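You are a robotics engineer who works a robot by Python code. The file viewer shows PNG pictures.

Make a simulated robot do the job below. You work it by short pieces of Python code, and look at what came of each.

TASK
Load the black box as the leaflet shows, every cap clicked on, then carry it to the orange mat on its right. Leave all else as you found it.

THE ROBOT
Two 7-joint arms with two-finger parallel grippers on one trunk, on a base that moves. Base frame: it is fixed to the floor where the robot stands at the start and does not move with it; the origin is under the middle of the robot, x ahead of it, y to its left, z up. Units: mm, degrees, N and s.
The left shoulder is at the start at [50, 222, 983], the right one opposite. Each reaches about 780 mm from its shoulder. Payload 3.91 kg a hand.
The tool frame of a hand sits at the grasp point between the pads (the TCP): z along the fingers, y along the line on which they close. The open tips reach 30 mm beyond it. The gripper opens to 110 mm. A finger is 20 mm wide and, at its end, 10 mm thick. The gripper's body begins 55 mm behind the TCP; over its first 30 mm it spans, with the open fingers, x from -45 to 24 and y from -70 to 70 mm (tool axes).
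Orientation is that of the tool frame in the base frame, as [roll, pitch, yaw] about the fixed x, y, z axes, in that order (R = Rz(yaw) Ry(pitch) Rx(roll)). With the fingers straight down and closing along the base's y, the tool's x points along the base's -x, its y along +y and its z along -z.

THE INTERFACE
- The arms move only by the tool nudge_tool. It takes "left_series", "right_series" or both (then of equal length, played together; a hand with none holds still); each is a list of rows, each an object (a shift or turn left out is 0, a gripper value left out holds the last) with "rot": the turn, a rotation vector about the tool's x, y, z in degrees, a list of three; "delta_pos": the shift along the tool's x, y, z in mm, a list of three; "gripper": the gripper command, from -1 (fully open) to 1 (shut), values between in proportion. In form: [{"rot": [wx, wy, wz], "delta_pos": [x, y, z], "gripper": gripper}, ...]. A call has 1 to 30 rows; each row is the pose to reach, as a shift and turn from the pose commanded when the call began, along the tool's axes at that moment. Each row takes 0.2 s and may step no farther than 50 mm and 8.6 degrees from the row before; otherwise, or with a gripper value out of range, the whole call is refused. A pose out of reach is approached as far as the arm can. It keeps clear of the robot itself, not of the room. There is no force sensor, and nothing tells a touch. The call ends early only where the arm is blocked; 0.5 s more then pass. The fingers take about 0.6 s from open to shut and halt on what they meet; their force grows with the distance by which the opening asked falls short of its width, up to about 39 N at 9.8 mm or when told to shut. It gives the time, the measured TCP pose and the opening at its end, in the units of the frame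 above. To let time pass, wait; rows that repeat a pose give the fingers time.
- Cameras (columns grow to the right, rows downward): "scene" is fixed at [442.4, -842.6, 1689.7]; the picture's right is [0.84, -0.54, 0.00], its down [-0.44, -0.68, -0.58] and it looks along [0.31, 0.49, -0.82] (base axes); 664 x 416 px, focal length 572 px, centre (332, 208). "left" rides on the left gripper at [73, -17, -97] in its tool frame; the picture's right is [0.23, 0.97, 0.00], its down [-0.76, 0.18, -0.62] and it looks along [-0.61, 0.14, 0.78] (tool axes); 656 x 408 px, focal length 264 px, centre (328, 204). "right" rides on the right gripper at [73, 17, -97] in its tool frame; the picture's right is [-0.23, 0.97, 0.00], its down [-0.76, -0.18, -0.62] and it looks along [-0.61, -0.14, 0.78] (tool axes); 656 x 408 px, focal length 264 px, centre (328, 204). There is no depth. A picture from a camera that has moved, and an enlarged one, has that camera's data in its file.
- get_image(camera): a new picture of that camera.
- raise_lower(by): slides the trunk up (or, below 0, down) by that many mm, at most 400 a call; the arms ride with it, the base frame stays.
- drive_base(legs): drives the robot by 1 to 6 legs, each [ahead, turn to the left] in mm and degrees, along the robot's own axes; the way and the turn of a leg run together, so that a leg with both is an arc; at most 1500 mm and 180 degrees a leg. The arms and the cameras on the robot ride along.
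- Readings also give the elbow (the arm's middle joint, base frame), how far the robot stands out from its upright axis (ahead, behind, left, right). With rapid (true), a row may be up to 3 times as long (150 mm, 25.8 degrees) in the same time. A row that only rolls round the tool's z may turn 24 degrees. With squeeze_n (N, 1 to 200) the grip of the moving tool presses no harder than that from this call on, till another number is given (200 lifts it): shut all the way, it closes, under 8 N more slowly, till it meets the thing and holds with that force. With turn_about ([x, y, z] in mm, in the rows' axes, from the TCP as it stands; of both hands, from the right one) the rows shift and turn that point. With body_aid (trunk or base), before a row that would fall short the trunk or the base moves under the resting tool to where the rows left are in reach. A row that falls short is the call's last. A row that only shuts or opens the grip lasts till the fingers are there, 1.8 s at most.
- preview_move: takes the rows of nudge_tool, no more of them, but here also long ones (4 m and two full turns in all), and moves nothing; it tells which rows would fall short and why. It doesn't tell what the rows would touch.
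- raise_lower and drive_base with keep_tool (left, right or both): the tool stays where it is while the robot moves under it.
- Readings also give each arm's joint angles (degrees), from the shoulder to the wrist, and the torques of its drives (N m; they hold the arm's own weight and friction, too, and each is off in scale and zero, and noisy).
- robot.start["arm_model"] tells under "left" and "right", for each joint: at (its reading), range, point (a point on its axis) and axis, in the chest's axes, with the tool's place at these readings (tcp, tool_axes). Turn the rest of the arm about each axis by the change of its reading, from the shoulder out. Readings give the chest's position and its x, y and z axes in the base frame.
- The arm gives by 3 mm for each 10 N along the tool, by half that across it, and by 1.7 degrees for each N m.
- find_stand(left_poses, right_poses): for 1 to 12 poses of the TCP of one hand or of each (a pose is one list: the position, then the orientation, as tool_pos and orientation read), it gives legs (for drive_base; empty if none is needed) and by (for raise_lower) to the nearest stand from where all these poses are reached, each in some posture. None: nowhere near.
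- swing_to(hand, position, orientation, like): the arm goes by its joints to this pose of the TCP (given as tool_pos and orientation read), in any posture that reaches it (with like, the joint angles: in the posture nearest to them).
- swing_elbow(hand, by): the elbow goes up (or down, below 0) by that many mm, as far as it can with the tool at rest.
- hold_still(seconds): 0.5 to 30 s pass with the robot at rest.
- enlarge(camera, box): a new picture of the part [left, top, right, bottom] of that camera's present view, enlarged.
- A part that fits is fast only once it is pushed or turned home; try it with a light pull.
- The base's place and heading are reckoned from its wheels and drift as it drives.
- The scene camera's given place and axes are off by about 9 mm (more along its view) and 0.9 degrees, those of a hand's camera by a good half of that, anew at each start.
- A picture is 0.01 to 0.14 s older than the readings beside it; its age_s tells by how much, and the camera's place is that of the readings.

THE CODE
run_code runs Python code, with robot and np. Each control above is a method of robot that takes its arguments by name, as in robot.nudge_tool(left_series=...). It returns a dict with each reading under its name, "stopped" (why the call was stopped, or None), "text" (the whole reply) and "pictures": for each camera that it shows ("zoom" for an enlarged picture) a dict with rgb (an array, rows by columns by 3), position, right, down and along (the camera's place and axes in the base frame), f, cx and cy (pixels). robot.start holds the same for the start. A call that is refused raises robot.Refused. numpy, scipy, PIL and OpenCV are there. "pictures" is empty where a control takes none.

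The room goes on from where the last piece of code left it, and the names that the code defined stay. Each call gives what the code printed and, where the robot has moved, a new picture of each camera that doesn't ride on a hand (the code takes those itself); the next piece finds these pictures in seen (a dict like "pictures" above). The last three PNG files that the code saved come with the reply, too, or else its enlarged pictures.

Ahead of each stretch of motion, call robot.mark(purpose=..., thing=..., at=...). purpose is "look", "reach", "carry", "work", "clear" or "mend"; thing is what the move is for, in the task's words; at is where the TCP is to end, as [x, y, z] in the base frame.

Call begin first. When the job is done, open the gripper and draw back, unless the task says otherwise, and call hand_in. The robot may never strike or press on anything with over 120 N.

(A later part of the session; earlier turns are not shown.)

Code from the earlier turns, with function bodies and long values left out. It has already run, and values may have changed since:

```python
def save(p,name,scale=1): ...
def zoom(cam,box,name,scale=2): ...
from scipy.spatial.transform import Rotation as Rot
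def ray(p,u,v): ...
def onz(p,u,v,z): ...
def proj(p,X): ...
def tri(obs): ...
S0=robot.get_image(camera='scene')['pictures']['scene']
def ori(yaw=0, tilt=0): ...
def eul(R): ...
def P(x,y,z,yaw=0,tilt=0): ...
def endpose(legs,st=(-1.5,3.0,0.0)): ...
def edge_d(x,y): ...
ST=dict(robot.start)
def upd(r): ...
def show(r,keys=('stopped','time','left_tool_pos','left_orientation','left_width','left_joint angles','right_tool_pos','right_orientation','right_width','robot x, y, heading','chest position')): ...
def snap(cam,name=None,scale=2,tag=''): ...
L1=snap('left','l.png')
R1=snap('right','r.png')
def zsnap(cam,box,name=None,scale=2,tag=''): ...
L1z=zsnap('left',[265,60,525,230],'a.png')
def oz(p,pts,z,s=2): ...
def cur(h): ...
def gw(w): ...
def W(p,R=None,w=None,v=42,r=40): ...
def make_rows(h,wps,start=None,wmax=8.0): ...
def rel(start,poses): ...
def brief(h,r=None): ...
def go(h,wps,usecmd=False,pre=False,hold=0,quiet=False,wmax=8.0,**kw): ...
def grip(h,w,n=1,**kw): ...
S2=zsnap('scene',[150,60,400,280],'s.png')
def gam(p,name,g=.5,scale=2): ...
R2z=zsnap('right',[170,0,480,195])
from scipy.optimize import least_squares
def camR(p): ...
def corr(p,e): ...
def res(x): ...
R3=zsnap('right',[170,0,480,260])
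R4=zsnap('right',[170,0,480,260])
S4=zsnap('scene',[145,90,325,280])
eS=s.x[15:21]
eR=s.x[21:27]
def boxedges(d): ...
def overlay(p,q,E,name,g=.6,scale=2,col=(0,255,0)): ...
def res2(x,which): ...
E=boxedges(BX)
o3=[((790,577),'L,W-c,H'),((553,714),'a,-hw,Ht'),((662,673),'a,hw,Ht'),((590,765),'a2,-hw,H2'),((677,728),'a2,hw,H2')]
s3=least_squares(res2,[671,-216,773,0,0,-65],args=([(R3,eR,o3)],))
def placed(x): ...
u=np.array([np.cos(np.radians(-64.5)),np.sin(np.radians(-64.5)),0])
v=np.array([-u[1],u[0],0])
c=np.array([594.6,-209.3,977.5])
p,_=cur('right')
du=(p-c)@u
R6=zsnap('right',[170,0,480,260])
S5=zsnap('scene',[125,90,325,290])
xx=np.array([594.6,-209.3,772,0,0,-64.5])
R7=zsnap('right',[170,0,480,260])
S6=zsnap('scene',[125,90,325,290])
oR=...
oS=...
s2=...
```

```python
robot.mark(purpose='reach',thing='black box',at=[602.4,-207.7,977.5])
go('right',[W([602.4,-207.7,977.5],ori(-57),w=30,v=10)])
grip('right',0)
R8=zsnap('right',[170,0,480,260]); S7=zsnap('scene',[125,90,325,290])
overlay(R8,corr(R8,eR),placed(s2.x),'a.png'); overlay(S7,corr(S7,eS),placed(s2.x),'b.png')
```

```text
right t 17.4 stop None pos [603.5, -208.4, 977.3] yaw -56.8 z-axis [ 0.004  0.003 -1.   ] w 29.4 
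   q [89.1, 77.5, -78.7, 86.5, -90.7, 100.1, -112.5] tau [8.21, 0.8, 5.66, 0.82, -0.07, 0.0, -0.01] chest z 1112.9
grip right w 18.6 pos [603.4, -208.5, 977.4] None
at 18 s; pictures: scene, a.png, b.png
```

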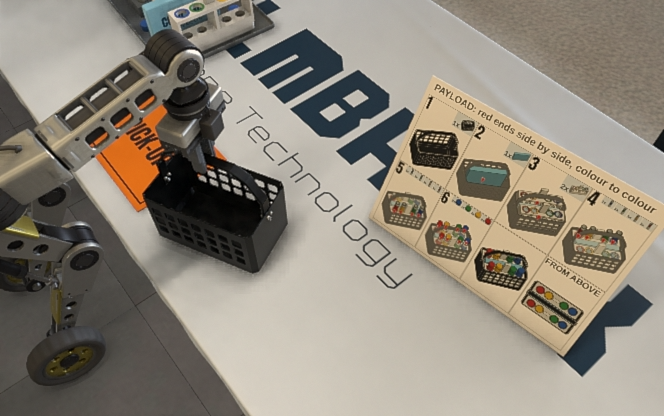

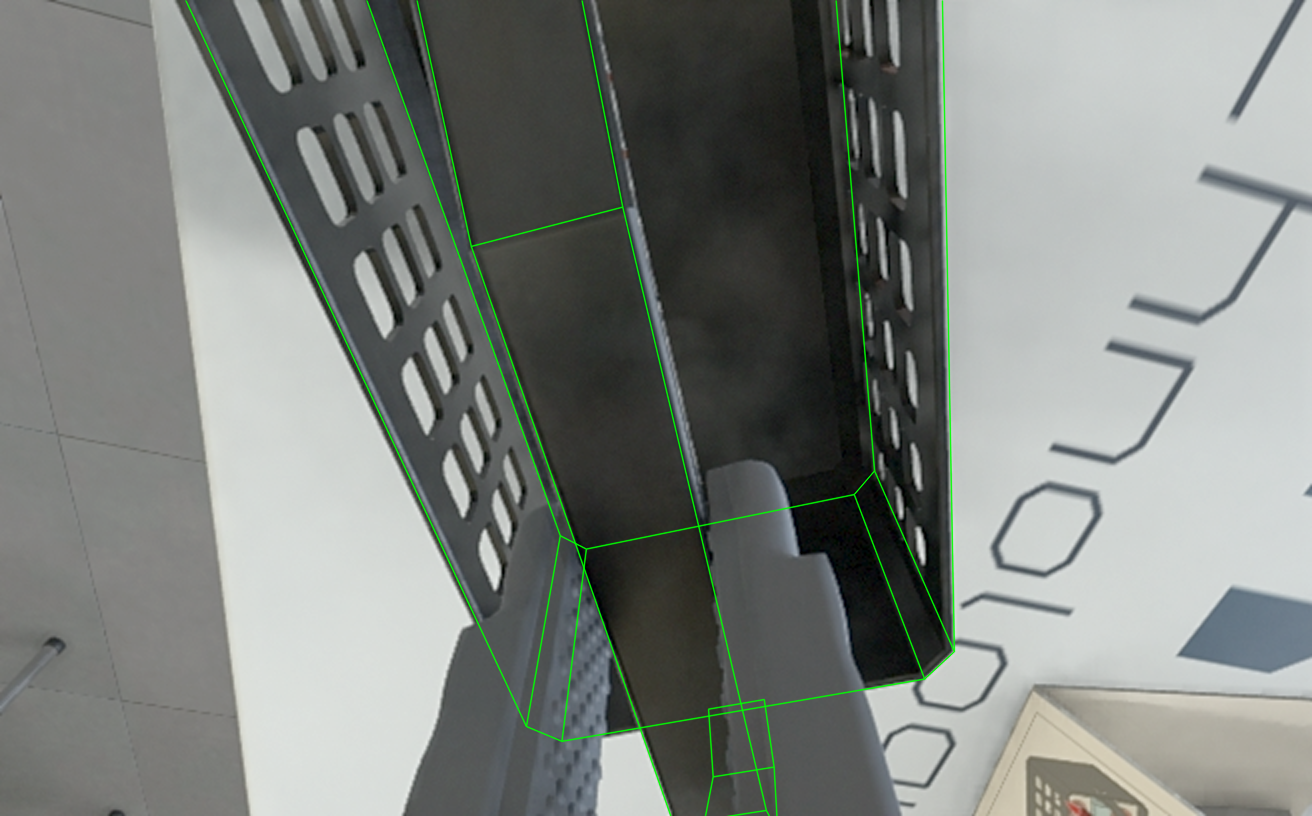

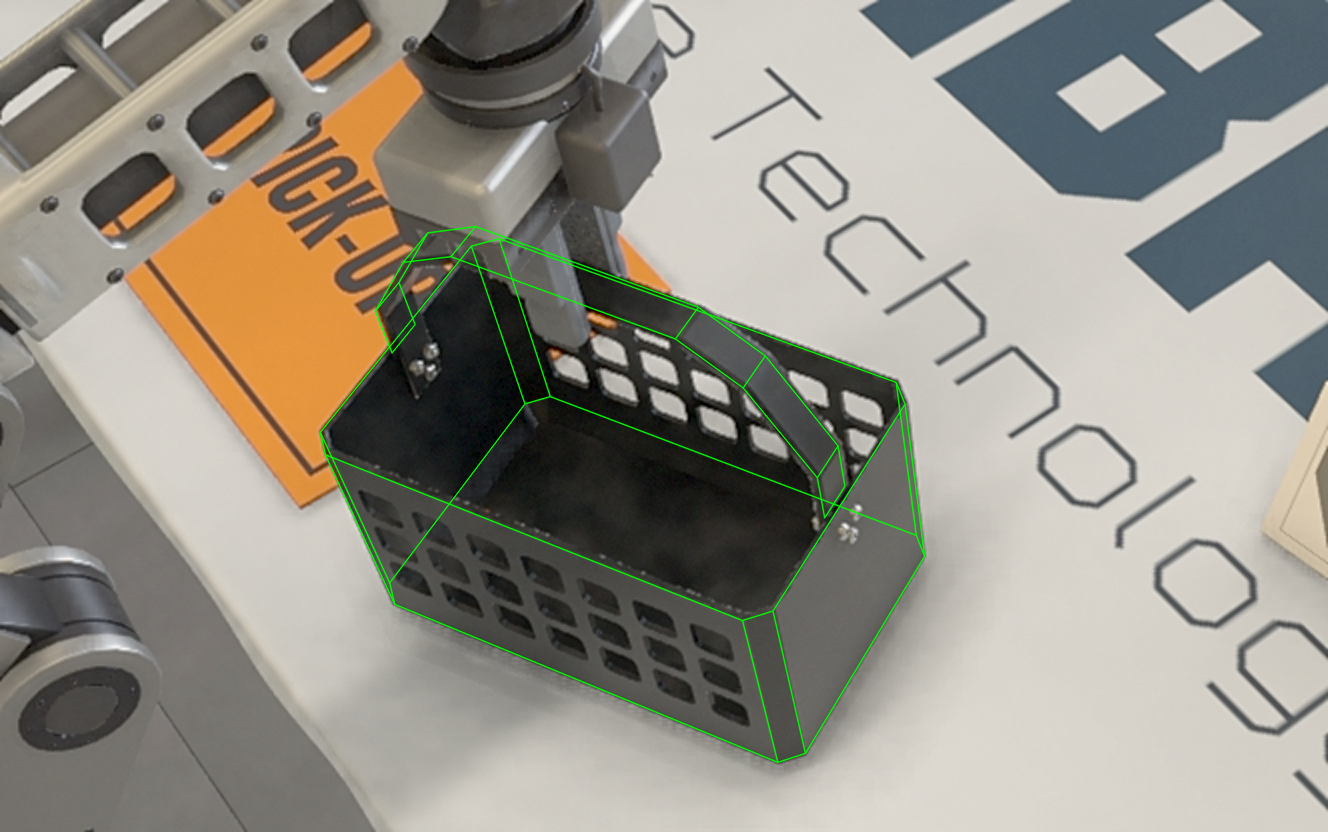

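```python
print('mat R1',oz(corr(R1,eR),[(543,52),(647,321),(1012,213)],773),'L1',oz(L1,[(215,18),(582,79)],773),'S',oz(corr(S0,eS),[(278,422),(145,250),(310,168)],773))
print('tray L1',oz(L1z,[(165,35),(1210,270),(98,655)],782),'R1',oz(corr(R1,eR),[(1015,260)],782),'S',oz(corr(S0,eS),[(338,140),(548,48)],782))
print('caps',oz(L1z,[(610,232),(617,592),(660,688),(310,607),(712,600),(870,690),(950,620)],792))
print('edge',oz(corr(R1,eR),[(5,187),(395,5)],772))
```

```text
mat R1 [[476.0, -79.0], [679.0, -54.0], [643.0, 237.0]] L1 [[681.0, -39.0], [648.0, 240.0]] S [[480.0, -85.0], [443.0, 214.0], [646.0, 239.0]]
tray L1 [[685.0, 251.0], [661.0, 664.0], [964.0, 269.0]] R1 [[678.0, 242.0]] S [[690.0, 256.0], [982.0, 274.0]]
caps [[706.0, 427.0], [858.0, 494.0], [905.0, 537.0], [903.0, 360.0], [851.0, 538.0], [880.0, 636.0], [832.0, 651.0]]
edge [[478.0, -493.0], [436.0, -160.0]]
at 18 s; pictures: none, as the robot has not moved
```

```python
robot.mark(purpose='carry',thing='black box',at=[748,112,977])
p,_=cur('right')
wp=[W(p+[8,8,50],v=25,r=35),W([748,112,1022],ori(-83.5),v=42,r=30),W([748,112,976.8],v=14)]
r=go('right',wp,pre=True)
if 'every row is in reach' in r['text']:
    go('right',wp)
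    R9=zsnap('right',[170,0,480,260]); S8=zsnap('scene',[135,0,335,170])
    xx=np.array([748,112,773,0,0,-83.5])
    overlay(R9,corr(R9,eR),placed(xx),'a.png'); overlay(S8,corr(S8,eS),placed(xx),'b.png')
```

```text
14 rows; every row is in reach
right t 21.0 stop None pos [749.2, 112.5, 977.1] yaw -83.5 z-axis [-0.003 -0.002 -1.   ] w 18.6 
   q [92.6, 22.6, -82.8, 58.4, -92.2, 98.4, -58.9] tau [16.43, 0.27, 5.24, 0.51, -0.03, -0.03, -0.02] chest z 1110.2
at 21 s; pictures: scene, a.png, b.png
```

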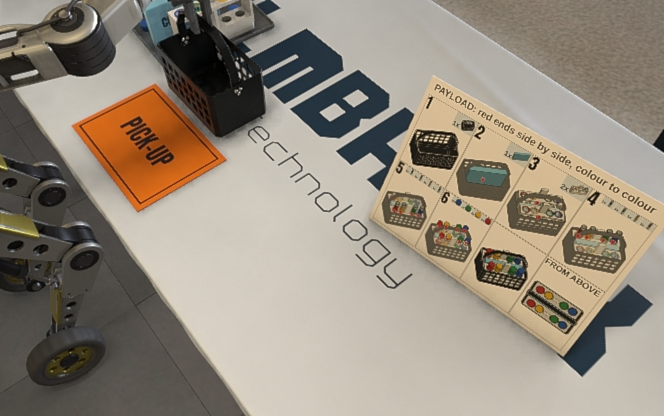

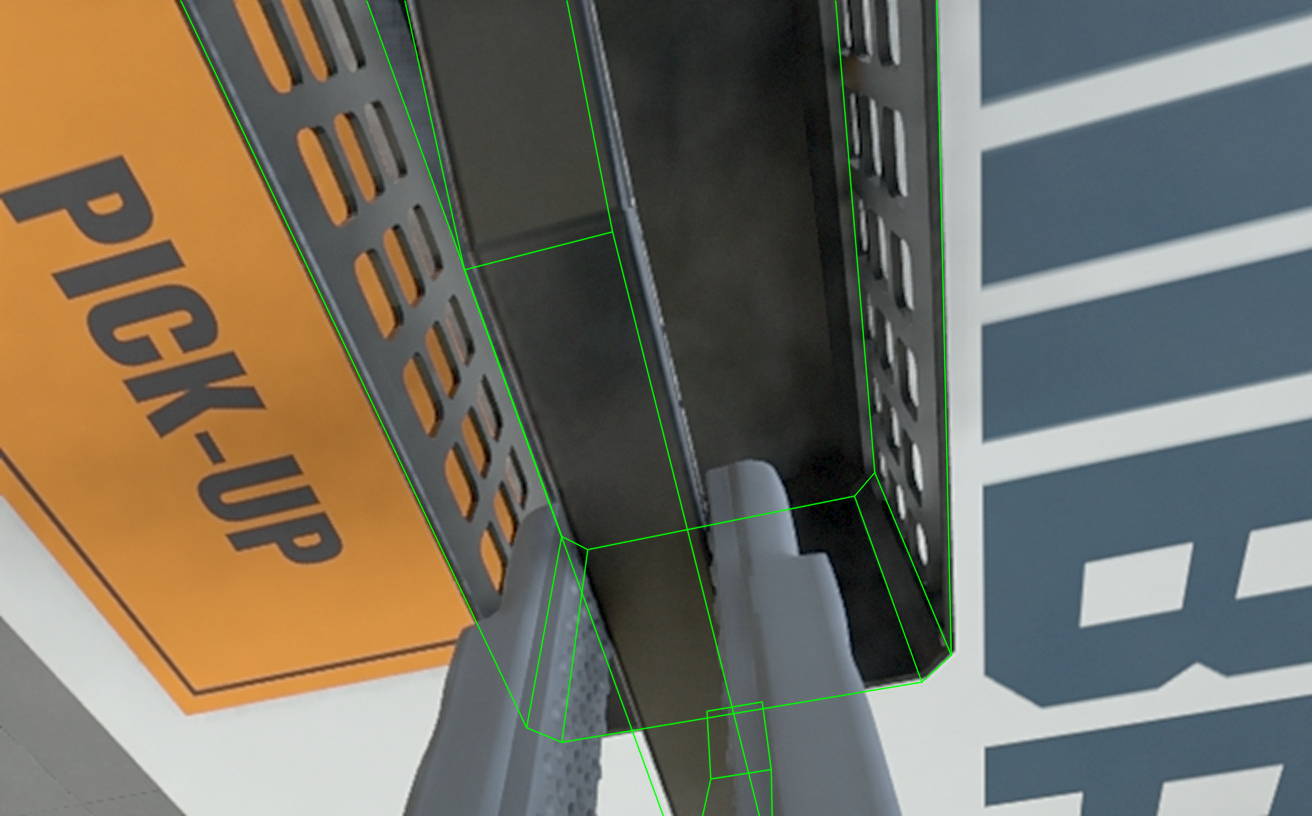

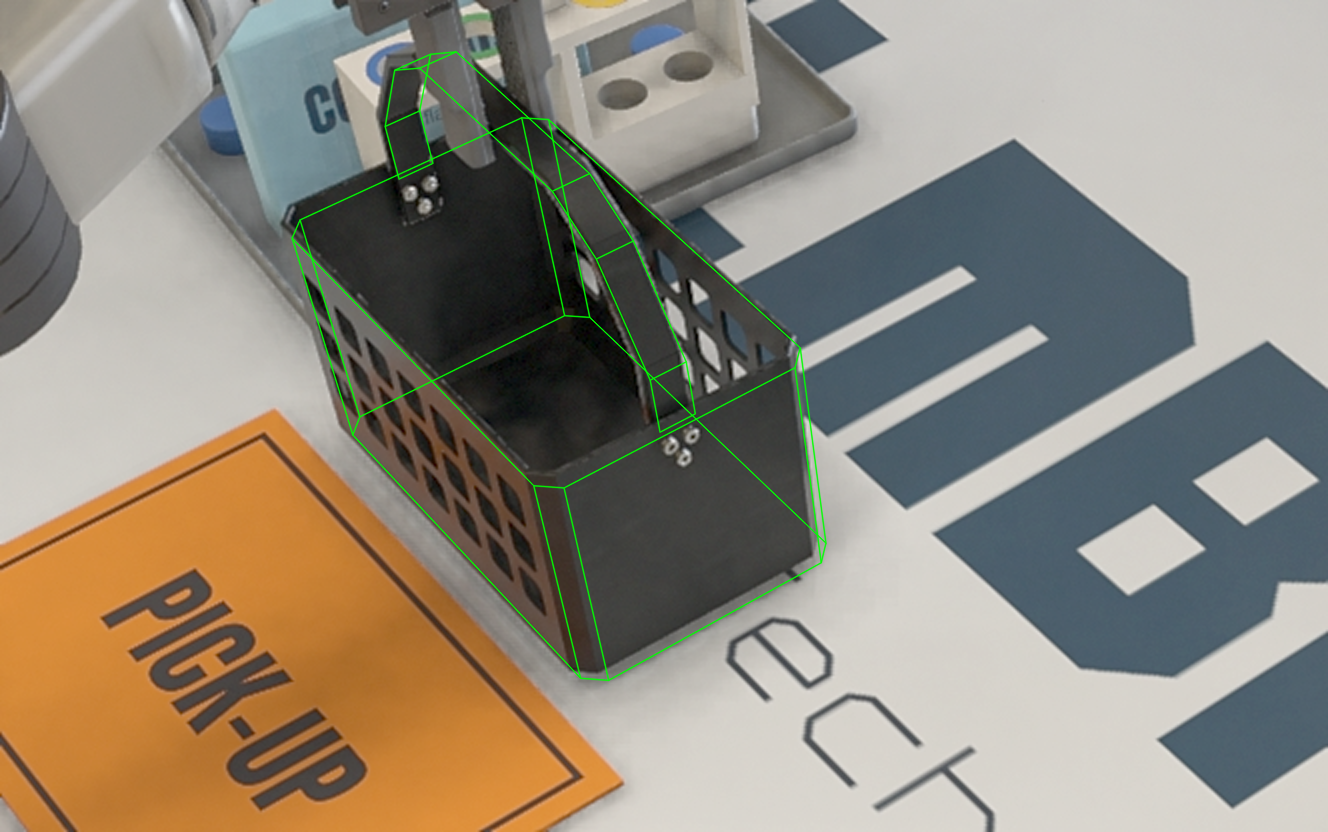

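```python
robot.mark(purpose='clear',thing='black box',at=[540,-10,1080])
p,_=cur('right')
go('right',[W(p+[0,0,1],w=40,v=20,r=0),W(p+[0,0,75],w=60,v=35,r=40),W([540,-10,1080],ori(-50),w=110)])
st=ST['robot x, y, heading']
for kw in [[P(880,636,812),P(905,537,812),P(785,45,920,96)],[P(905,537,812),P(785,45,920,96)],[P(850,537,812),P(785,45,920,96)],[P(785,45,920,96)],[P(905,537,812)],[P(880,636,812)]]:
    r=robot.find_stand(left_poses=kw); l=r.get('legs'); e=endpose(l,st) if l is not None else None
    print(l,e,r.get('by'),e and round(edge_d(e[0],e[1])))
S9=zsnap('scene',[0,60,200,400],'s.png')
```

```text
right t 23.5 stop None pos [537.5, -9.6, 1082.2] yaw -50.3 z-axis [ 0.002 -0.003 -1.   ] w 109.8 
   q [110.0, 65.7, -81.8, 114.3, -70.9, 110.3, -75.3] tau [8.42, -2.37, 4.83, -1.45, 0.06, 0.08, -0.07] chest z 1114.1
[[0.0, -90.0], [-75.0, 0.0], [0.0, 30.0]] (166, 339, -58.2) -100.0 212
[[0.0, -60.0]] (168, 264, -58.2) -100.0 218
[[0.0, -60.0]] (168, 264, -58.2) -100.0 218
[[0.0, -76.0], [309.2, 0.0], [0.0, 61.0]] (253, -33, -13.2) -100.0 165
[[0.0, -90.0], [-150.0, 0.0], [0.0, 30.0]] (164, 414, -58.2) -100.0 206
[[0.0, -90.0], [-150.0, 0.0], [0.0, 30.0]] (164, 414, -58.2) -100.0 206
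at 24 s; pictures: scene, s.png
```

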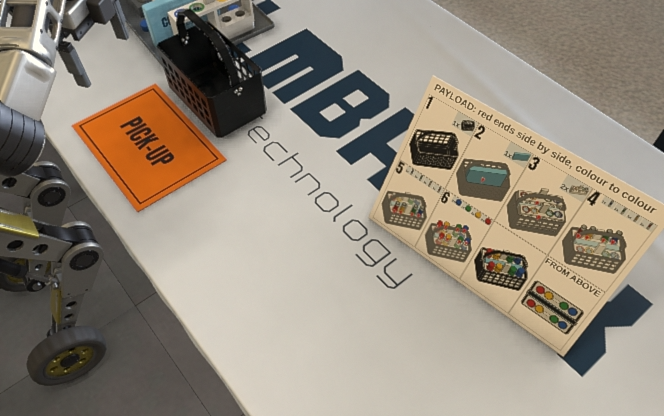

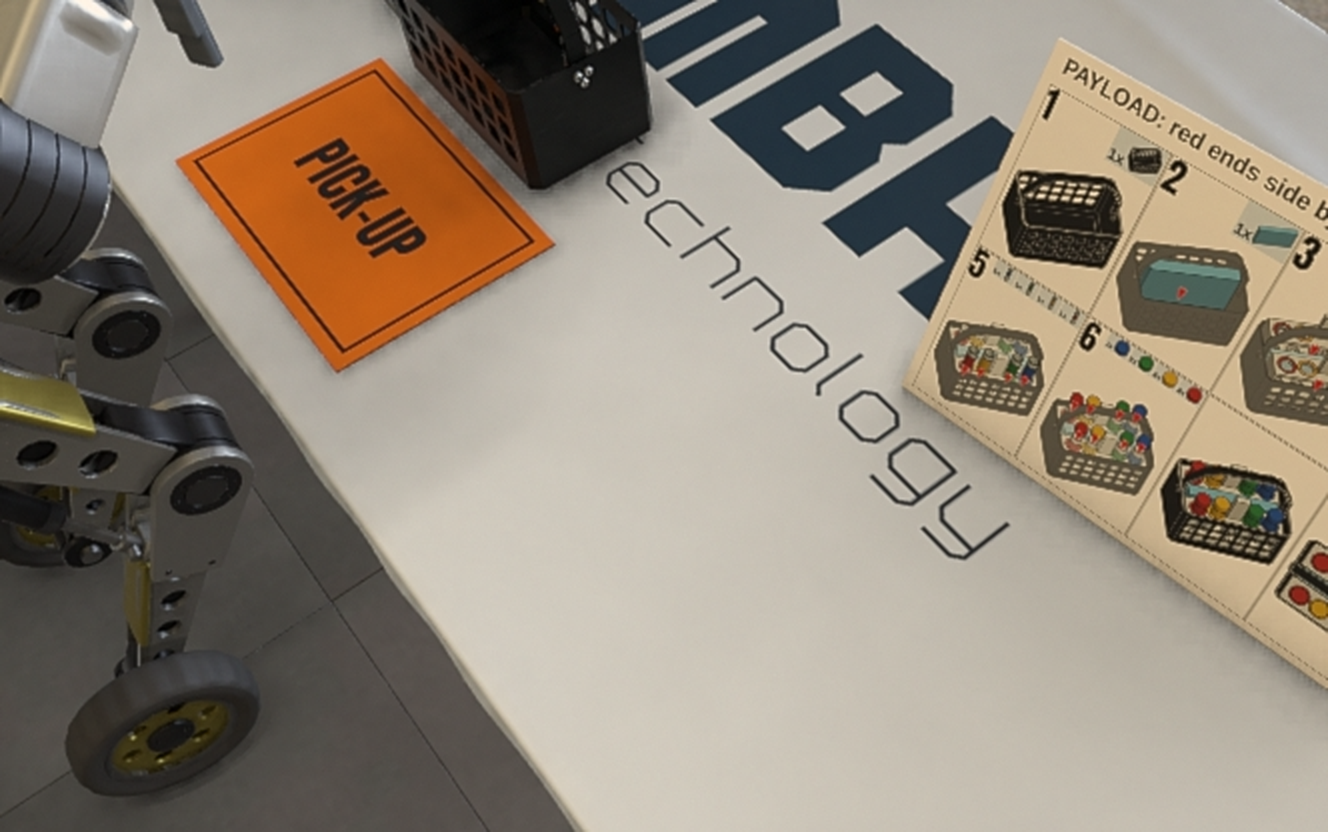

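```python
for kw in [[P(880,636,900),P(905,537,900),P(785,45,1000,96)],[P(905,537,930),P(785,45,1000,96)],[P(905,537,1050),P(785,45,1080,96)],[P(880,636,812),P(785,45,1050,96),P(780,330,1080)],[P(600,300,1200),P(880,500,1000)]]:
    r=robot.find_stand(left_poses=kw); l=r.get('legs'); e=endpose(l,st) if l is not None else None
    print(l,e,r.get('by'),e and round(edge_d(e[0],e[1])))
```

```text
None None None None
[[0.0, -90.0], [-150.0, 0.0]] (164, 414, -88.2) -100.0 206
None None None None
None None None None
[[0.0, -90.0], [-75.0, 0.0], [0.0, 30.0]] (166, 339, -58.2) -100.0 212
at 24 s; pictures: scene
```

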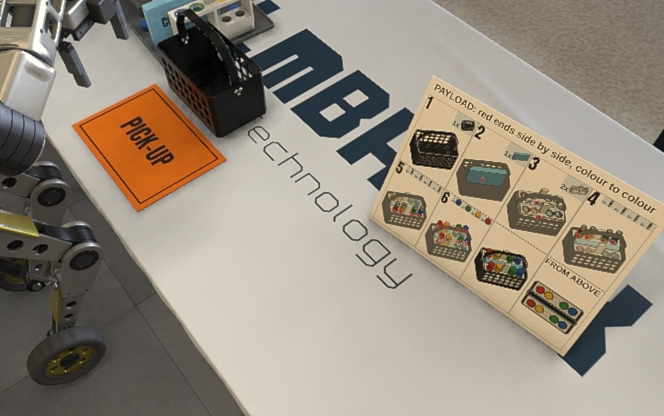

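```python
robot.mark(purpose='reach',thing='cold pack',at=[790,350,895])
r=upd(robot.raise_lower(by=-100)); show(r)
L2=snap('left')
r=upd(robot.drive_base(legs=[[10,-57]],keep_tool='left')); print(r['text'])
L3=snap('left','l.png')
```

```text
{'stopped': None, 'time': 25.3, 'left_tool_pos': [647.3, 302.3, 1079.0], 'left_orientation': [-179.9, 0.1, -178.1], 'left_width': 109.8, 'left_joint angles': [116.7, 5.2, -81.4, 55.2, -73.0, 113.4, -124.4], 'right_tool_pos': [536.3, -8.6, 982.3], 'right_orientation': [-179.9, 0.2, 129.7], 'right_width': 109.8, 'robot x, y, heading': [168.5, 264.3, 1.8], 'chest position': [168.7, 263.9, 1013.1]}
time: 31.8
left_tool_pos: [646.8, 305.0, 1078.3]
left_orientation: [-179.9, 0.1, -177.9]
left_width: 109.8
left_joint angles: [149.1, 63.6, -112.5, 101.5, -58.3, 115.1, -99.5]
left_joint torques: [6.78, -5.99, 4.74, -2.59, 0.02, -0.08, 0.0]
left_elbow: [578.9, 553.8, 1135.9]
right_tool_pos: [281.1, -185.0, 980.6]
right_orientation: [-179.8, 0.1, 89.3]
right_width: 109.8
right_joint angles: [110.9, 65.5, -82.6, 113.9, -70.5, 110.4, -75.3]
right_joint torques: [8.91, -2.37, 4.88, -1.32, 0.01, 0.09, -0.03]
right_elbow: [16.0, -231.7, 1064.5]
trunk travel left (down, up): [-254.0, 228.0]
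robot x, y, heading: [179.3, 261.3, -38.3]
stands out: [421.0, 293.0, 548.0, 549.0]
chest position: [176.6, 260.6, 1012.5]
chest axes: [[0.7823, -0.6229, 0.0001], [0.6229, 0.7823, 0.0001], [-0.0001, 0.0, 1.0]]
cut short: leg 1
at 32 s; pictures: scene, l.png
```

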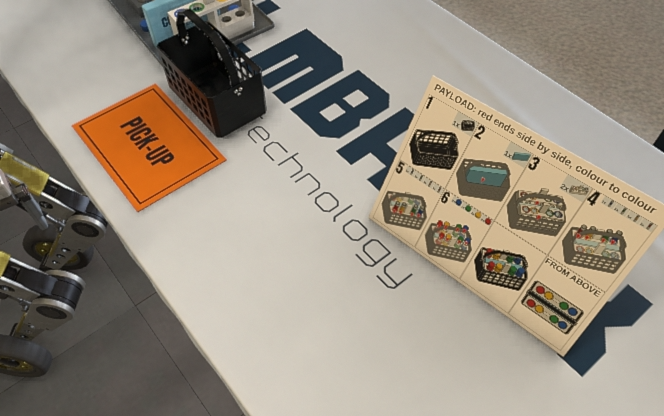

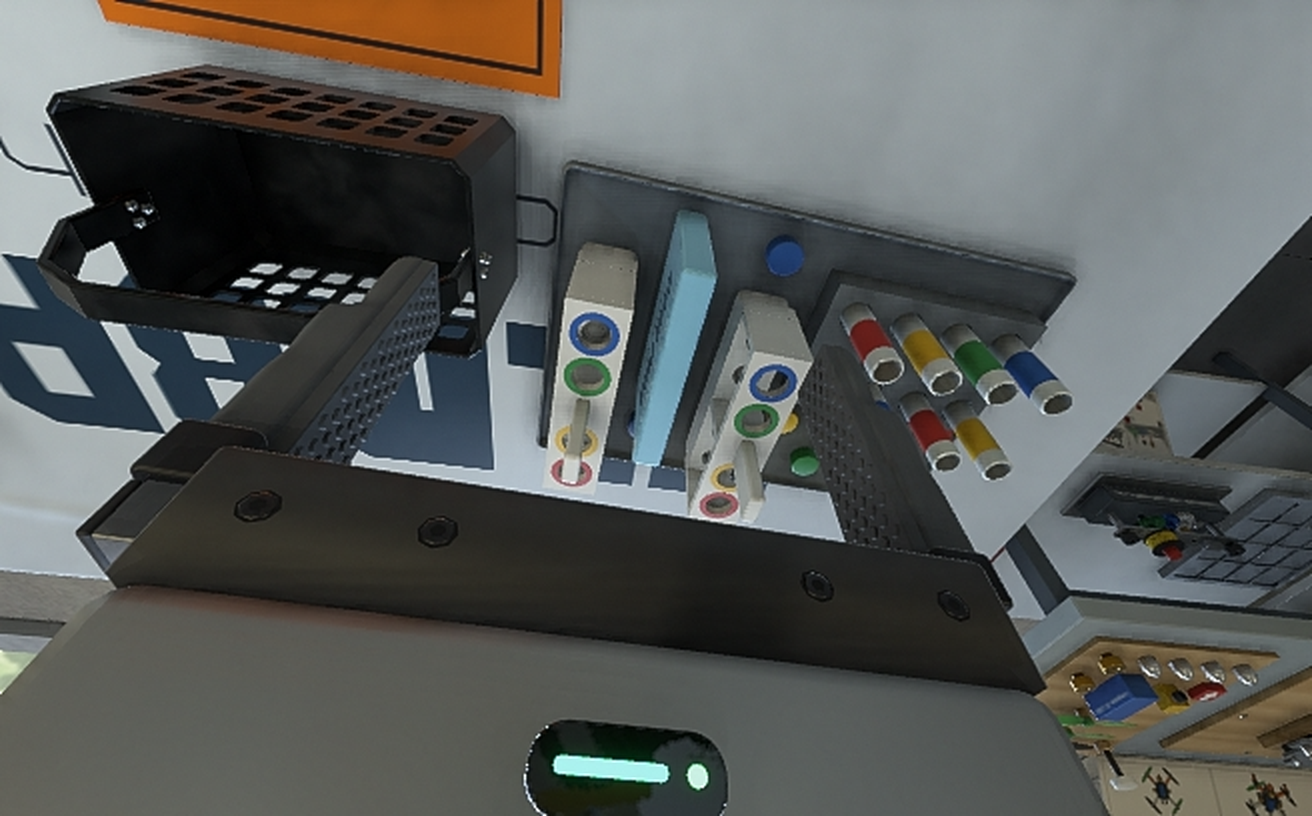

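```python
r=upd(robot.drive_base(legs=[[0,-17]])); print(r['text'])
L4=snap('left','l.png')
```

```text
time: 33.3
left_tool_pos: [640.9, 168.7, 1079.1]
left_orientation: [-179.9, 0.1, 165.3]
left_width: 109.8
left_joint angles: [149.0, 63.6, -112.3, 101.6, -58.3, 115.1, -99.4]
left_joint torques: [7.5, -5.3, 4.81, -2.31, -0.11, -0.09, 0.0]
left_elbow: [647.1, 423.4, 1134.7]
right_tool_pos: [147.6, -195.7, 980.6]
right_orientation: [-179.9, 0.2, 72.6]
right_width: 109.8
right_joint angles: [110.9, 65.6, -82.5, 114.0, -70.5, 110.4, -75.3]
right_joint torques: [8.1, -2.41, 4.71, -1.28, -0.05, 0.07, -0.04]
right_elbow: [-119.5, -161.7, 1066.3]
trunk travel left (down, up): [-254.0, 228.0]
robot x, y, heading: [175.1, 255.5, -55.6]
stands out: [421.0, 293.0, 548.0, 550.0]
chest position: [176.6, 260.6, 1012.6]
chest axes: [[0.5691, -0.8223, 0.0], [0.8223, 0.5691, 0.0001], [-0.0001, 0.0, 1.0]]
at 33 s; pictures: scene, l.png
```

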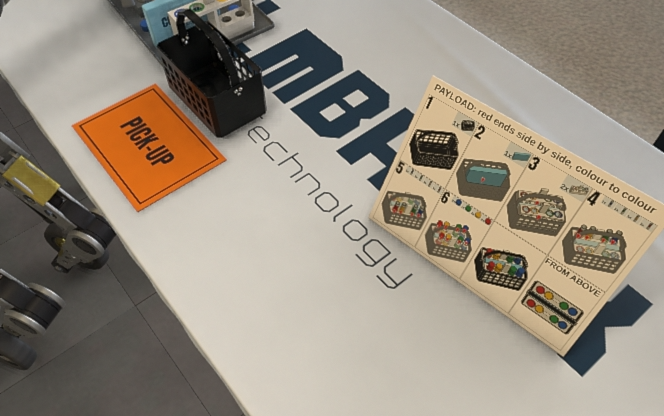

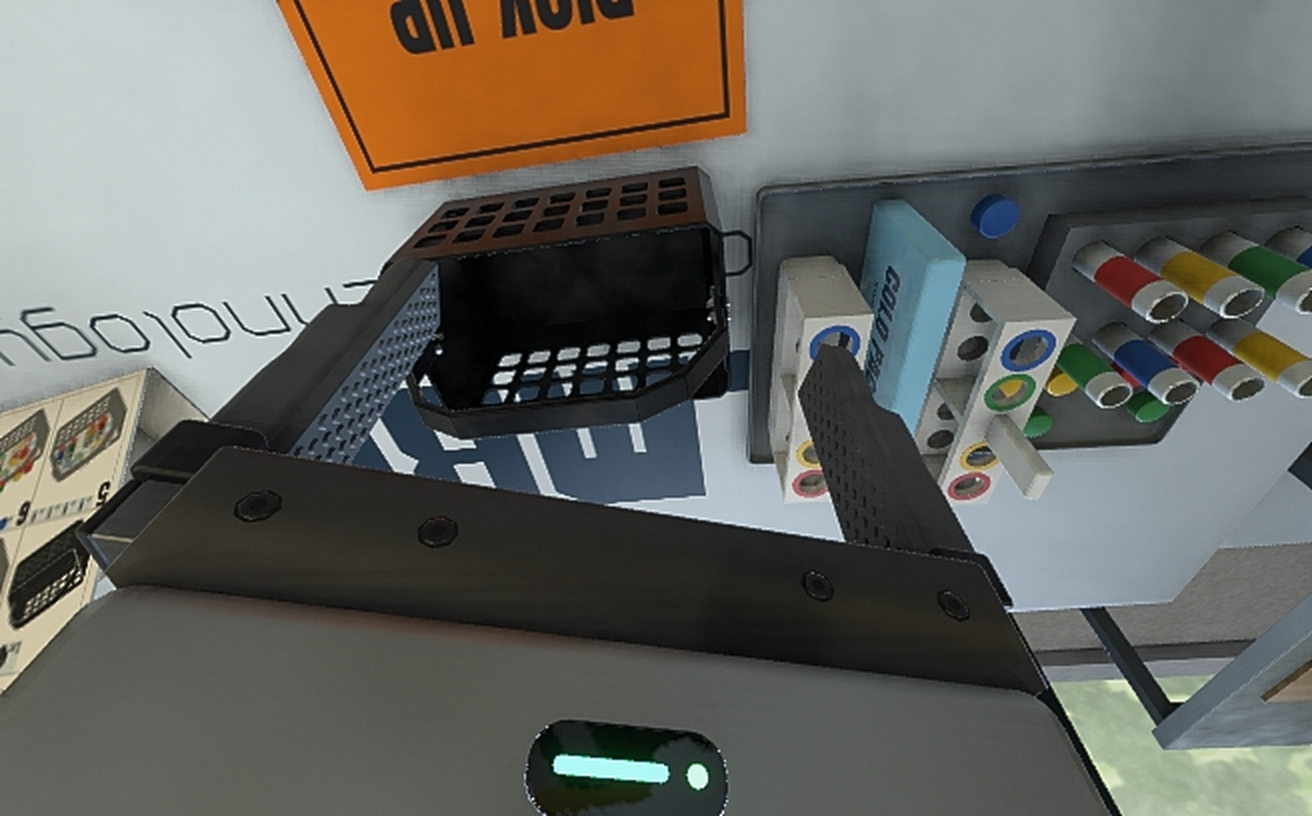

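```python
L4a=zsnap('left',[375,85,585,260],'a.png')
L4b=zsnap('left',[170,60,400,230]); gam(L4b,'b.png',.6)
L4c=zsnap('left',[500,90,656,230],'c.png')
```

```text
at 33 s; pictures: a.png, b.png, c.png
```

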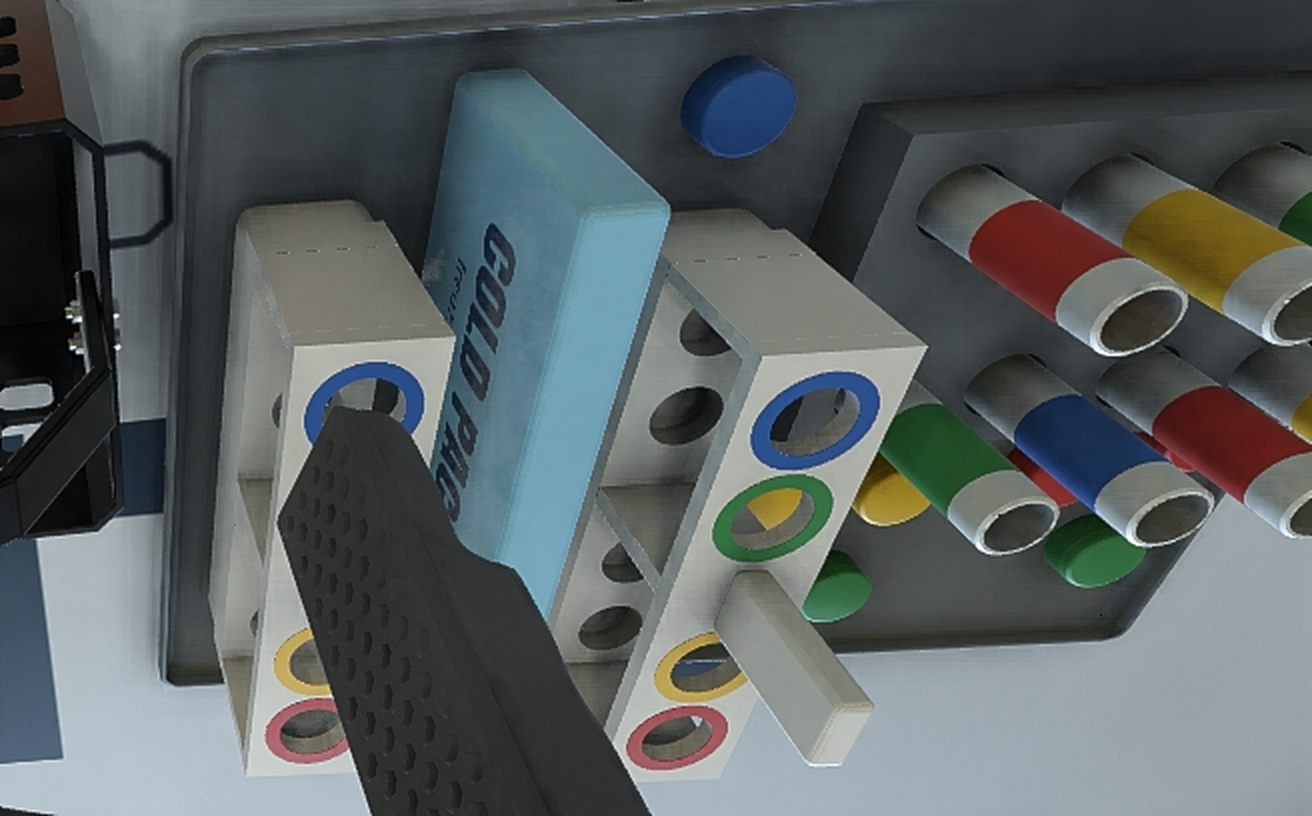

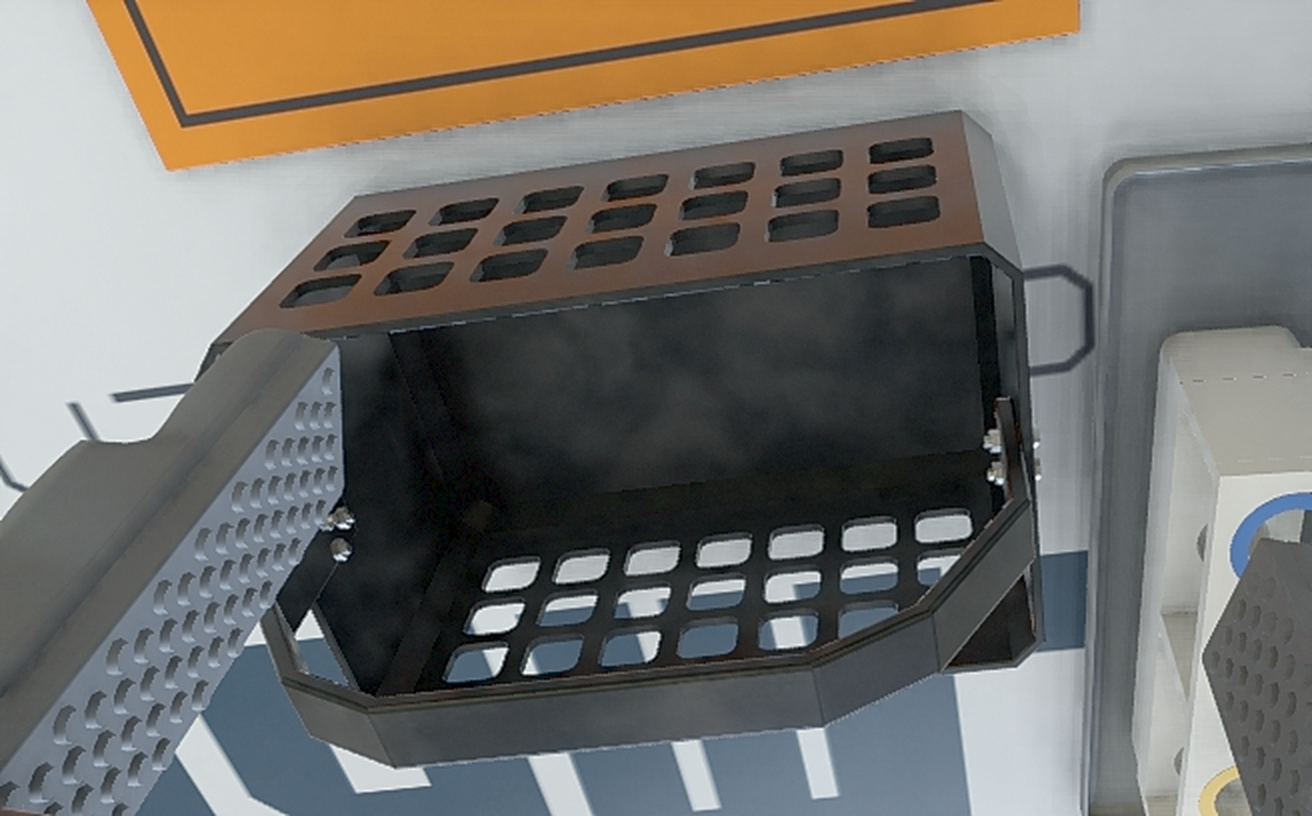

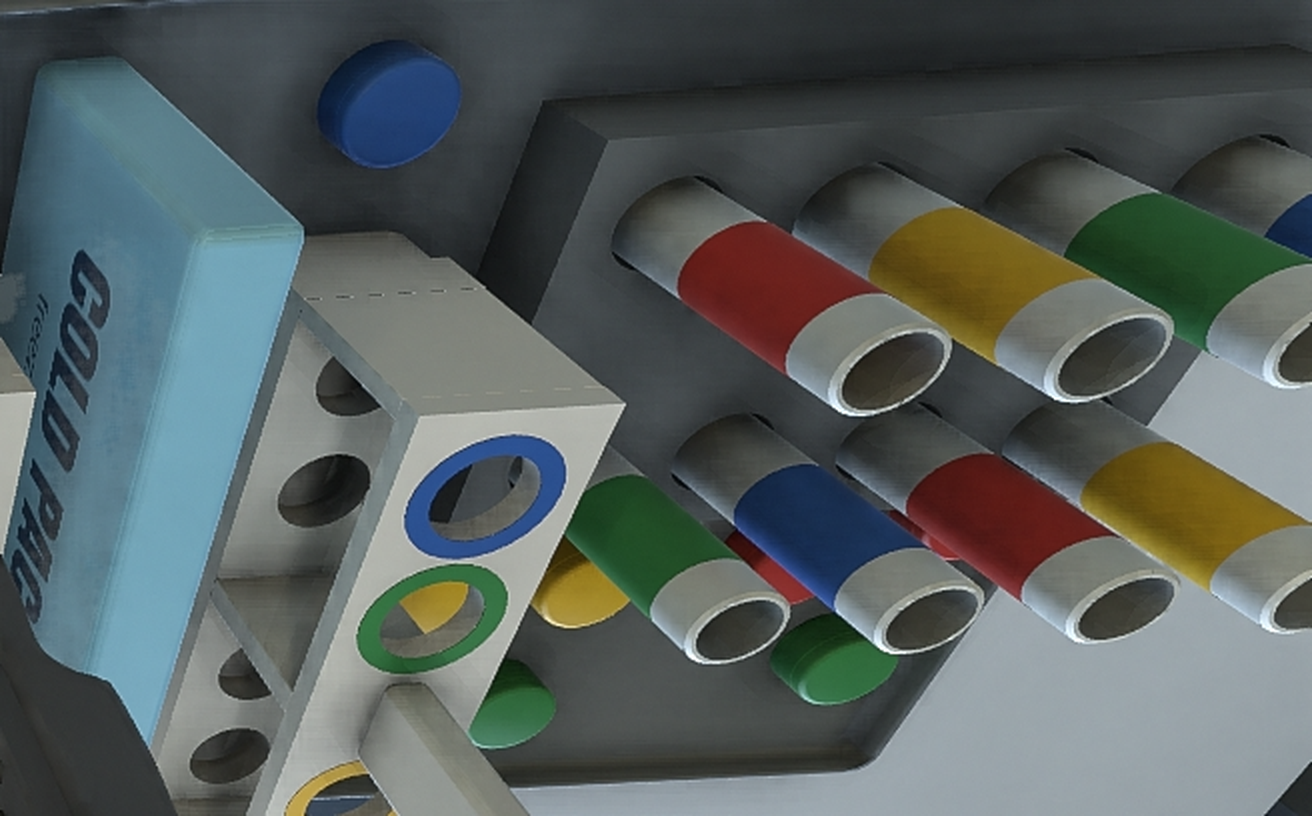

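```python
from scipy.ndimage import map_coordinates, gaussian_filter
from scipy.sparse import lil_matrix
OBS=[]  # (pic, name, u, v, sigma_px)
def addobs(p,d,s=2,sig=1.0):
    for k,(u,v) in d.items(): OBS.append((p,k,u/s,v/s,sig))
for p,ep in ((L1,1),(L1z,1),(L2,1),(L3,2)): p['ep']=ep
addobs(L1z,dict(r1b=(229,373),r1g=(213,465),r1y=(189,608),r1r=(177,680),r2b=(586,476),r2g=(554,559),r2y=(503,689),r2r=(480,753),
 r1nr=(174,294),r1nl=(307,321),r1fr=(118,714),r2nr=(540,403),r2nl=(667,430),r2fl=(515,801),t0=(814,446),t1=(930,468),t2=(1044,491),t3=(1157,514),t6=(945,646),t7=(1047,664),
 tb2nr=(541,699),tb2nl=(571,705),tb2fr=(522,752),tb2fl=(551,757),st_nr=(724,283),pk_nr=(402,236),pk_nl=(470,248),pk_fr=(305,655),pk_fl=(357,660),pk_br=(396,134),pk_bl=(448,142),cb1=(610,236)))
addobs(L1,dict(mat_r=(215,18),mat_l=(582,79),m1=(517,417)),sig=.7)
addobs(L3,dict(r1b=(594,333),r1g=(587,376),r1y=(576,440),r1r=(571,470),r2b=(774,383),r2g=(756,419),r2r=(718,504),t0=(887,369),t1=(943,380),t2=(998,391),t3=(1054,402),t6=(944,460),t7=(995,470),mat_r=(106,21),mat_l=(559,97),m1=(493,469),r2nl=(813,362),pk_nr=(679,270),pk_nl=(717,276),pk_fr=(635,462),pk_fl=(659,465),st_nr=(841,289),cb1=(785,259)),sig=.7)
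addobs(L4a,dict(r1b=(364,408),r2b=(815,420),r2g=(773,518),r2y=(705,667),r2r=(677,738),r1r=(310,731),r1nr=(294,346),r1nl=(456,337),r1fr=(246,776),r2nr=(762,355),r2nl=(927,346),r2fl=(720,778),t0=(1140,317),t4=(1018,526),t5=(1170,518),
 tb2nr=(838,708),tb2nl=(874,706),tb2fr=(807,765),tb2fl=(842,764),st_nr=(914,135),pk_nr=(584,210),pk_nl=(670,203),pk_br=(459,73),pk_bl=(524,69),cb1=(745,116)))
addobs(L4c,dict(t1=(1113,357),t6=(1127,605)))
addobs(L4b,dict(mat_r=(166,170),mat_l=(1080,31)))
addobs(L4,dict(m1=(706,496)),sig=.7)
EL=np.zeros(6); PT={}; DR={}; PN={}
def pkey(p): return tuple(np.round(p['position'],1))
def cam_of(p,e=None,dr=None,pn=None):
    e=EL if e is None else e
    dr=DR if dr is None else dr; pn=PN if pn is None else pn
    n=pn.get(pkey(p))
    q=corr(p,e+n if n is not None else e)
    ep=p.get('ep',0)
    if ep and ep in dr:
        d=dr[ep]; Rz=Rot.from_euler('z',d[2],degrees=True).as_matrix(); c0=np.array([175,260,0.])
        q['position']=Rz@(q['position']-c0)+c0+[d[0],d[1],0]
        for k in('right','down','along'): q[k]=Rz@q[k]
    return q
FOBS=[] # (pic, tool-frame point, u, v, sigma)
CAMT=None
def BA(verbose=True):
    global EL,PT,DR,PN
    cnt={}
    for p,k,u,v,sg in OBS: cnt.setdefault(k,set()).add(pkey(p))
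    ks=[k for k in cnt if len(cnt[k])>=2]; ob=[o for o in OBS if o[1] in ks]
    eps=sorted({o[0].get('ep',0) for o in ob}-{0}); pk=sorted({pkey(o[0]) for o in ob})
    X0=[PT[k] if k in PT else tri([(cam_of(p),u,v) for p,kk,u,v,sg in ob if kk==k])[0] for k in ks]
    x=np.r_[EL,np.concatenate([DR.get(e,np.zeros(3)) for e in eps]) if eps else [],np.concatenate([PN.get(k,np.zeros(6)) for k in pk]),np.ravel(X0)]
    groups={}
    for o in ob: groups.setdefault(id(o[0]),[]).append(o)
    G=[(g[0][0],np.array([ks.index(o[1]) for o in g]),np.array([[o[2],o[3]] for o in g]),np.array([o[4] for o in g])[:,None]) for g in groups.values()]
    n1=6+3*len(eps); n2=n1+6*len(pk)
    def un(x): return x[:6],{e:x[6+3*i:9+3*i] for i,e in enumerate(eps)},{k:x[n1+6*i:n1+6*i+6] for i,k in enumerate(pk)},x[n2:].reshape(-1,3)
    def f(x):
        e,dr,pn,X=un(x); out=[]
        for p,ii,uv,sg in G: out.append(((proj(cam_of(p,e,dr,pn),X[ii])-uv)/sg).ravel())
        for p,Xt,uv,sg in FOBS: out.append((proj(corr(p,e),Xt)-uv).ravel()/sg)
        out.append(e/[3,3,3,.35,.35,.35])
        for k in eps: out.append(dr[k]/([4,4,.8] if k==1 else [2,2,.4]))
        for k in pk: out.append(pn[k]/[.5,.5,.5,.08,.08,.08])
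        return np.concatenate(out)
    sol=least_squares(f,x,loss='soft_l1',f_scale=2,x_scale='jac')
    EL,DR,PN,X=un(sol.x); PT.update({k:X[i] for i,k in enumerate(ks)})
    sd=np.sqrt(np.diag(np.linalg.inv(sol.jac.T@sol.jac)))
    print('EL',EL.round(2),'sd',sd[:6].round(2),'drift',{k:v.round(2).tolist() for k,v in DR.items()},'rms',np.sqrt(np.mean(sol.fun**2)).round(2),'max',np.abs(sol.fun).max().round(1))
    if verbose:
        for i,k in enumerate(ks): print(k,X[i].round(1),sd[n2+3*i:n2+3*i+3].round(1))
    return sol
np.set_printoptions(suppress=True,linewidth=160)
sol=BA()
```

```text
EL [ 1.52 -0.09 -0.07 -0.04 -0.57 -0.19] sd [2.96 2.93 2.95 0.31 0.39 0.32] drift {1: [-0.91, 0.32, -0.48], 2: [-2.29, -0.49, -0.08]} rms 0.49 max 3.6
r1b [774.5 289.6 846.1] [4.5 4.  5.3]
r1g [813.2 291.  846.3] [ 7.2  4.2 10.4]
r1y [881.1 293.9 846. ] [8.4 4.5 9.9]
r1r [922.1 295.7 843.2] [5.9 4.7 5.7]
r2b [781.8 430.2 846.2] [4.8 4.5 5.4]
r2g [819.4 431.  847. ] [5.1 4.6 5.5]
r2y [888.8 433.6 845.5] [5.8 5.  5.8]
r2r [925.9 435.5 846.1] [6.2 5.2 5.8]
r1nr [751.4 265.  846.1] [4.4 3.9 5.5]
r1nl [748.7 312.  847.7] [4.4 4.  5.4]
r1fr [946.8 273.7 844.4] [6.4 4.8 6. ]
r2nr [754.7 400.6 852.6] [4.5 4.3 5.3]
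r2nl [755.2 450.9 848.3] [4.7 4.5 5.4]
r2fl [951.4 461.4 844.5] [6.7 5.5 6.1]
t0 [746.  505.3 850.6] [4.8 4.7 5.5]
t1 [741.8 548.1 855.4] [5.  5.  5.5]
t2 [744.  602.7 844.5] [6.  7.9 9.3]
t3 [740.5 648.4 847.6] [6.  8.3 8.8]
t6 [813.7 598.1 854.5] [5.7 5.6 5.9]
t7 [810.8 643.  856.1] [7.  8.6 8.9]
tb2nr [840.2 424.7 913.4] [5.  4.6 4.9]
tb2nl [842.  437.4 911. ] [5.1 4.6 5. ]
tb2fr [868.  427.6 911.4] [5.3 4.7 5. ]
tb2fl [869.2 439.8 909.8] [5.4 4.8 5.1]
st_nr [721.6 477.8 770.6] [4.8 4.8 6.3]
pk_nr [708.2 334.9 854.6] [4.1 3.9 5.1]
pk_nl [707.7 359.1 851.5] [4.1 4.  5.1]
pk_fr [889.9 346.1 849.3] [8.6 4.8 9.9]
pk_fl [883.8 366.8 853.5] [8.4 5.  9.7]
pk_br [706.5 335.8 741.8] [4.5 4.2 6.8]
pk_bl [704.1 356.1 745. ] [4.5 4.3 6.7]
cb1 [719.4 430.4 754.3] [4.7 4.6 6.5]
mat_r [685.5 -69.  743.4] [4.9 5.9 8. ]
mat_l [653.2 229.9 741.4] [4.  3.9 6.7]
m1 [1051.2  209.5  740.8] [10.3  5.7  9.4]
at 33 s; pictures: none, as the robot has not moved
```

```python
robot.mark(purpose='reach',thing='cold pack',at=[785,345,895])
wp=[W([785,345,1010],ori(3.5),w=50)]
r=go('left',wp,pre=True)
if 'every row is in reach' in r['text']:
    go('left',wp)
    L5=snap('left','l.png')
```

```text
7 rows; left hand would fall short: row 3, 4, 5, 6, 7 (row 3: joint 1, 6 at its end (1 is at the shoulder); short by 25.0 mm and 2.0 degrees; another posture of the arm reaches the last pose; with body_aid the robot looks for a place from which the rows are in reach)
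at 33 s; pictures: scene
```

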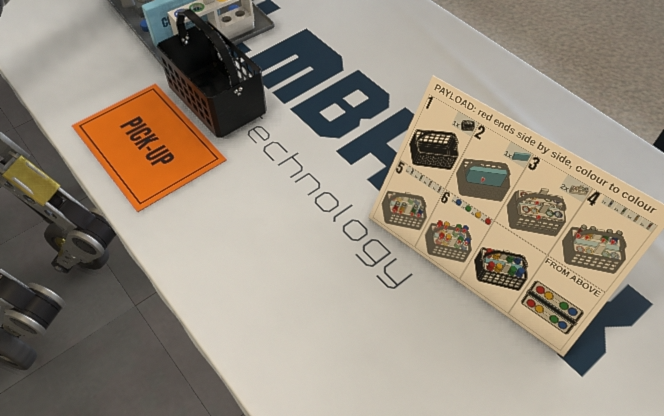

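```python
AM=robot.start['arm_model']
def rodr(a,t):
    K=np.array([[0,-a[2],a[1]],[a[2],0,-a[0]],[-a[1],a[0],0]]); return np.eye(3)+np.sin(t)*K+(1-np.cos(t))*K@K
def fk(q,h='left',chest=None,full=False):
    m=AM[h]; Rm=np.eye(3); t=np.zeros(3); pts=[];axs=[]
    for i in range(7):
        a=np.array(m['axis'][i]); a=a/np.linalg.norm(a); p=np.array(m['point'][i])
        pts.append(Rm@p+t); axs.append(Rm@a)
        Ri=rodr(a,np.radians(q[i]-m['at'][i])); t=t+Rm@(p-Ri@p); Rm=Rm@Ri
    cp,cR=chest if chest is not None else (np.array(ST['chest position']),np.array(ST['chest axes']).T)
    pos=cR@(Rm@np.array(m['tcp'])+t)+cp; Rt=cR@Rm@np.array(m['tool_axes']).T
    if full: return pos,Rt,np.array(pts)@cR.T+cp,np.array(axs)@cR.T
    return pos,Rt
print(fk(ST['left_joint angles']),ST['left_tool_pos'])
RG=np.array(AM['left']['range'])
def ik(p,R,q0,h='left',chest=None,it=60,center=0.0):
    q=np.array(q0,float); Rt=R.as_matrix()
    for k in range(it):
        pos,Rm,pts,axs=fk(q,h,chest,True)
        e=np.r_[p-pos,200*Rot.from_matrix(Rt@Rm.T).as_rotvec()]
        if np.linalg.norm(e)<.05 and (center==0 or k>25): break
        J=np.vstack([np.cross(axs,pos-pts).T,200*axs.T]); free=np.ones(7,bool)
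        for _ in range(3):
            Jf=J*free; Ji=Jf.T@np.linalg.inv(Jf@Jf.T+25*np.eye(6)); dq=np.degrees(Ji@e)
            if center and k<25:
                z=(q-RG.mean(1))/(RG[:,1]-RG[:,0])*2; dq+=(np.eye(7)-Ji@Jf)@(-center*z**7*free)
            bad=((q>=RG[:,1]-1e-6)&(dq>0))|((q<=RG[:,0]+1e-6)&(dq<0))
            if not bad.any(): break
            free&=~bad
        dq*=min(1,15/max(1e-9,np.abs(dq).max())); q=np.clip(q+dq,RG[:,0],RG[:,1])
    return q,np.linalg.norm(e)
def postures(p,R,n=30,chest=None):
    out=[]; rng=np.random.default_rng(0)
    for i in range(n):
        q,e=ik(np.array(p,float),R,rng.uniform(RG[:,0],RG[:,1]),chest=chest,center=20,it=80)
        if e<.5 and not any(np.abs(q-o).max()<20 for o in out): out.append(q)
    return sorted(out,key=lambda q:-np.minimum(q-RG[:,0],RG[:,1]-q).min())
for name,p,R in [('pack up',[785,345,1010],ori(3.5)),('pack',[785,345,895],ori(3.5)),('rack up',[835,430,1080],ori(3.5)),('tube up',[735,620,1030],ori(93)),('cap',[880,630,812],ori(93)),('box',[715,110,1050],ori(96)),('box far',[790,45,1030],ori(96))]:
    print(name)
    for q in postures(p,R,14)[:5]: print('   ',q.round(0),'elbow',fk(q,full=True)[2][3].round(0))
```

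```text
(array([ 640.3504507 ,  167.49103564, 1079.09799986]), array([[-0.96674902,  0.25582077,  0.00204295],
       [ 0.25581058,  0.96674451, -0.00425483],
       [-0.00303159, -0.00354009, -0.99998915]])) [640.9, 168.7, 1079.1]
pack up
    [ 123.    4.   84.   91. -123.  -93.  -38.] elbow [ 560.  166. 1176.]
    [ 24. 124. -23.  91. 121. -94.  47.] elbow [ 565.  529. 1167.]
    [  25.  124.  -23.   91.  -59.   95. -133.] elbow [ 566.  530. 1166.]
pack
    [ 37. 115. -43. 101. 109. -83.  52.] elbow [ 582.  549. 1112.]
    [  43.  112.  -45.  101.  -74.   87. -126.] elbow [ 585.  553. 1095.]
    [ 112.    5.   93.  101. -111.  -81.  -44.] elbow [ 580.  145. 1122.]
    [ 169.   30.  133.  101.  -14.   50. -165.] elbow [ 556.  386. 1256.]
    [ -46.   76.   70.  101.  -96.  114. -124.] elbow [608. 542. 969.]
rack up
    [ 132.   24.   75.   62. -126. -103.  -36.] elbow [ 610.  265. 1194.]
    [  15.  129.  -22.   62.  125. -104.   22.] elbow [ 567.  504. 1191.]
    [  10.  135.  -31.   62.  -43.   98. -163.] elbow [ 556.  484. 1217.]
tube up
    [ 137.   41.   57.   75. -123.  -96.   20.] elbow [ 637.  352. 1177.]
    [ 154.   34.   67.   75.   37.   85. -150.] elbow [ 592.  370. 1229.]
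    [ -30.  145. -116.   75.   42.   87. -152.] elbow [ 603.  363. 1219.]
    [ 117.   52.   48.   75. -101. -114.   13.] elbow [ 672.  364. 1101.]
    [ 42. 146. -66.  75. -51.  93. -93.] elbow [ 451.  574. 1194.]
cap
    [ 128.   69.  102.   37.   42.   75. -129.] elbow [ 663.  450. 1063.]
    [  14.  105.  -76.   37.  -29.   72. -108.] elbow [ 622.  520. 1072.]
    [  37.  104.  -80.   37.  -49.   76. -103.] elbow [ 612.  537. 1057.]
    [ 107.   68.   98.   37.   68.   82. -134.] elbow [ 672.  433. 1037.]
    [ 105.   68.   97.   37. -111.  -82.   46.] elbow [ 672.  432. 1035.]
box
    [-27. 131.  40.  84. -55.  98.  -9.] elbow [ 627.  380. 1188.]
    [ 139.   56. -117.   84.  -65.  108.   -3.] elbow [ 654.  376. 1145.]
    [ 111.  -23.   76.   84. -108. -114.   84.] elbow [ 455.   76. 1119.]
    [111. -23.  76.  84.  72. 114. -96.] elbow [ 455.   76. 1119.]
box far
    [ 130.   38. -129.   52.  -59.  100.  -23.] elbow [ 640.  284. 1159.]
    [120.  -8. 105.  52.  60. 100. -72.] elbow [ 518.  121. 1159.]
    [ 118.   -8.   99.   52. -115. -103.  107.] elbow [ 519.  115. 1148.]
    [-47. 144.  44.  52. -54.  98. -24.] elbow [ 633.  282. 1169.]
at 33 s; pictures: none, as the robot has not moved
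```

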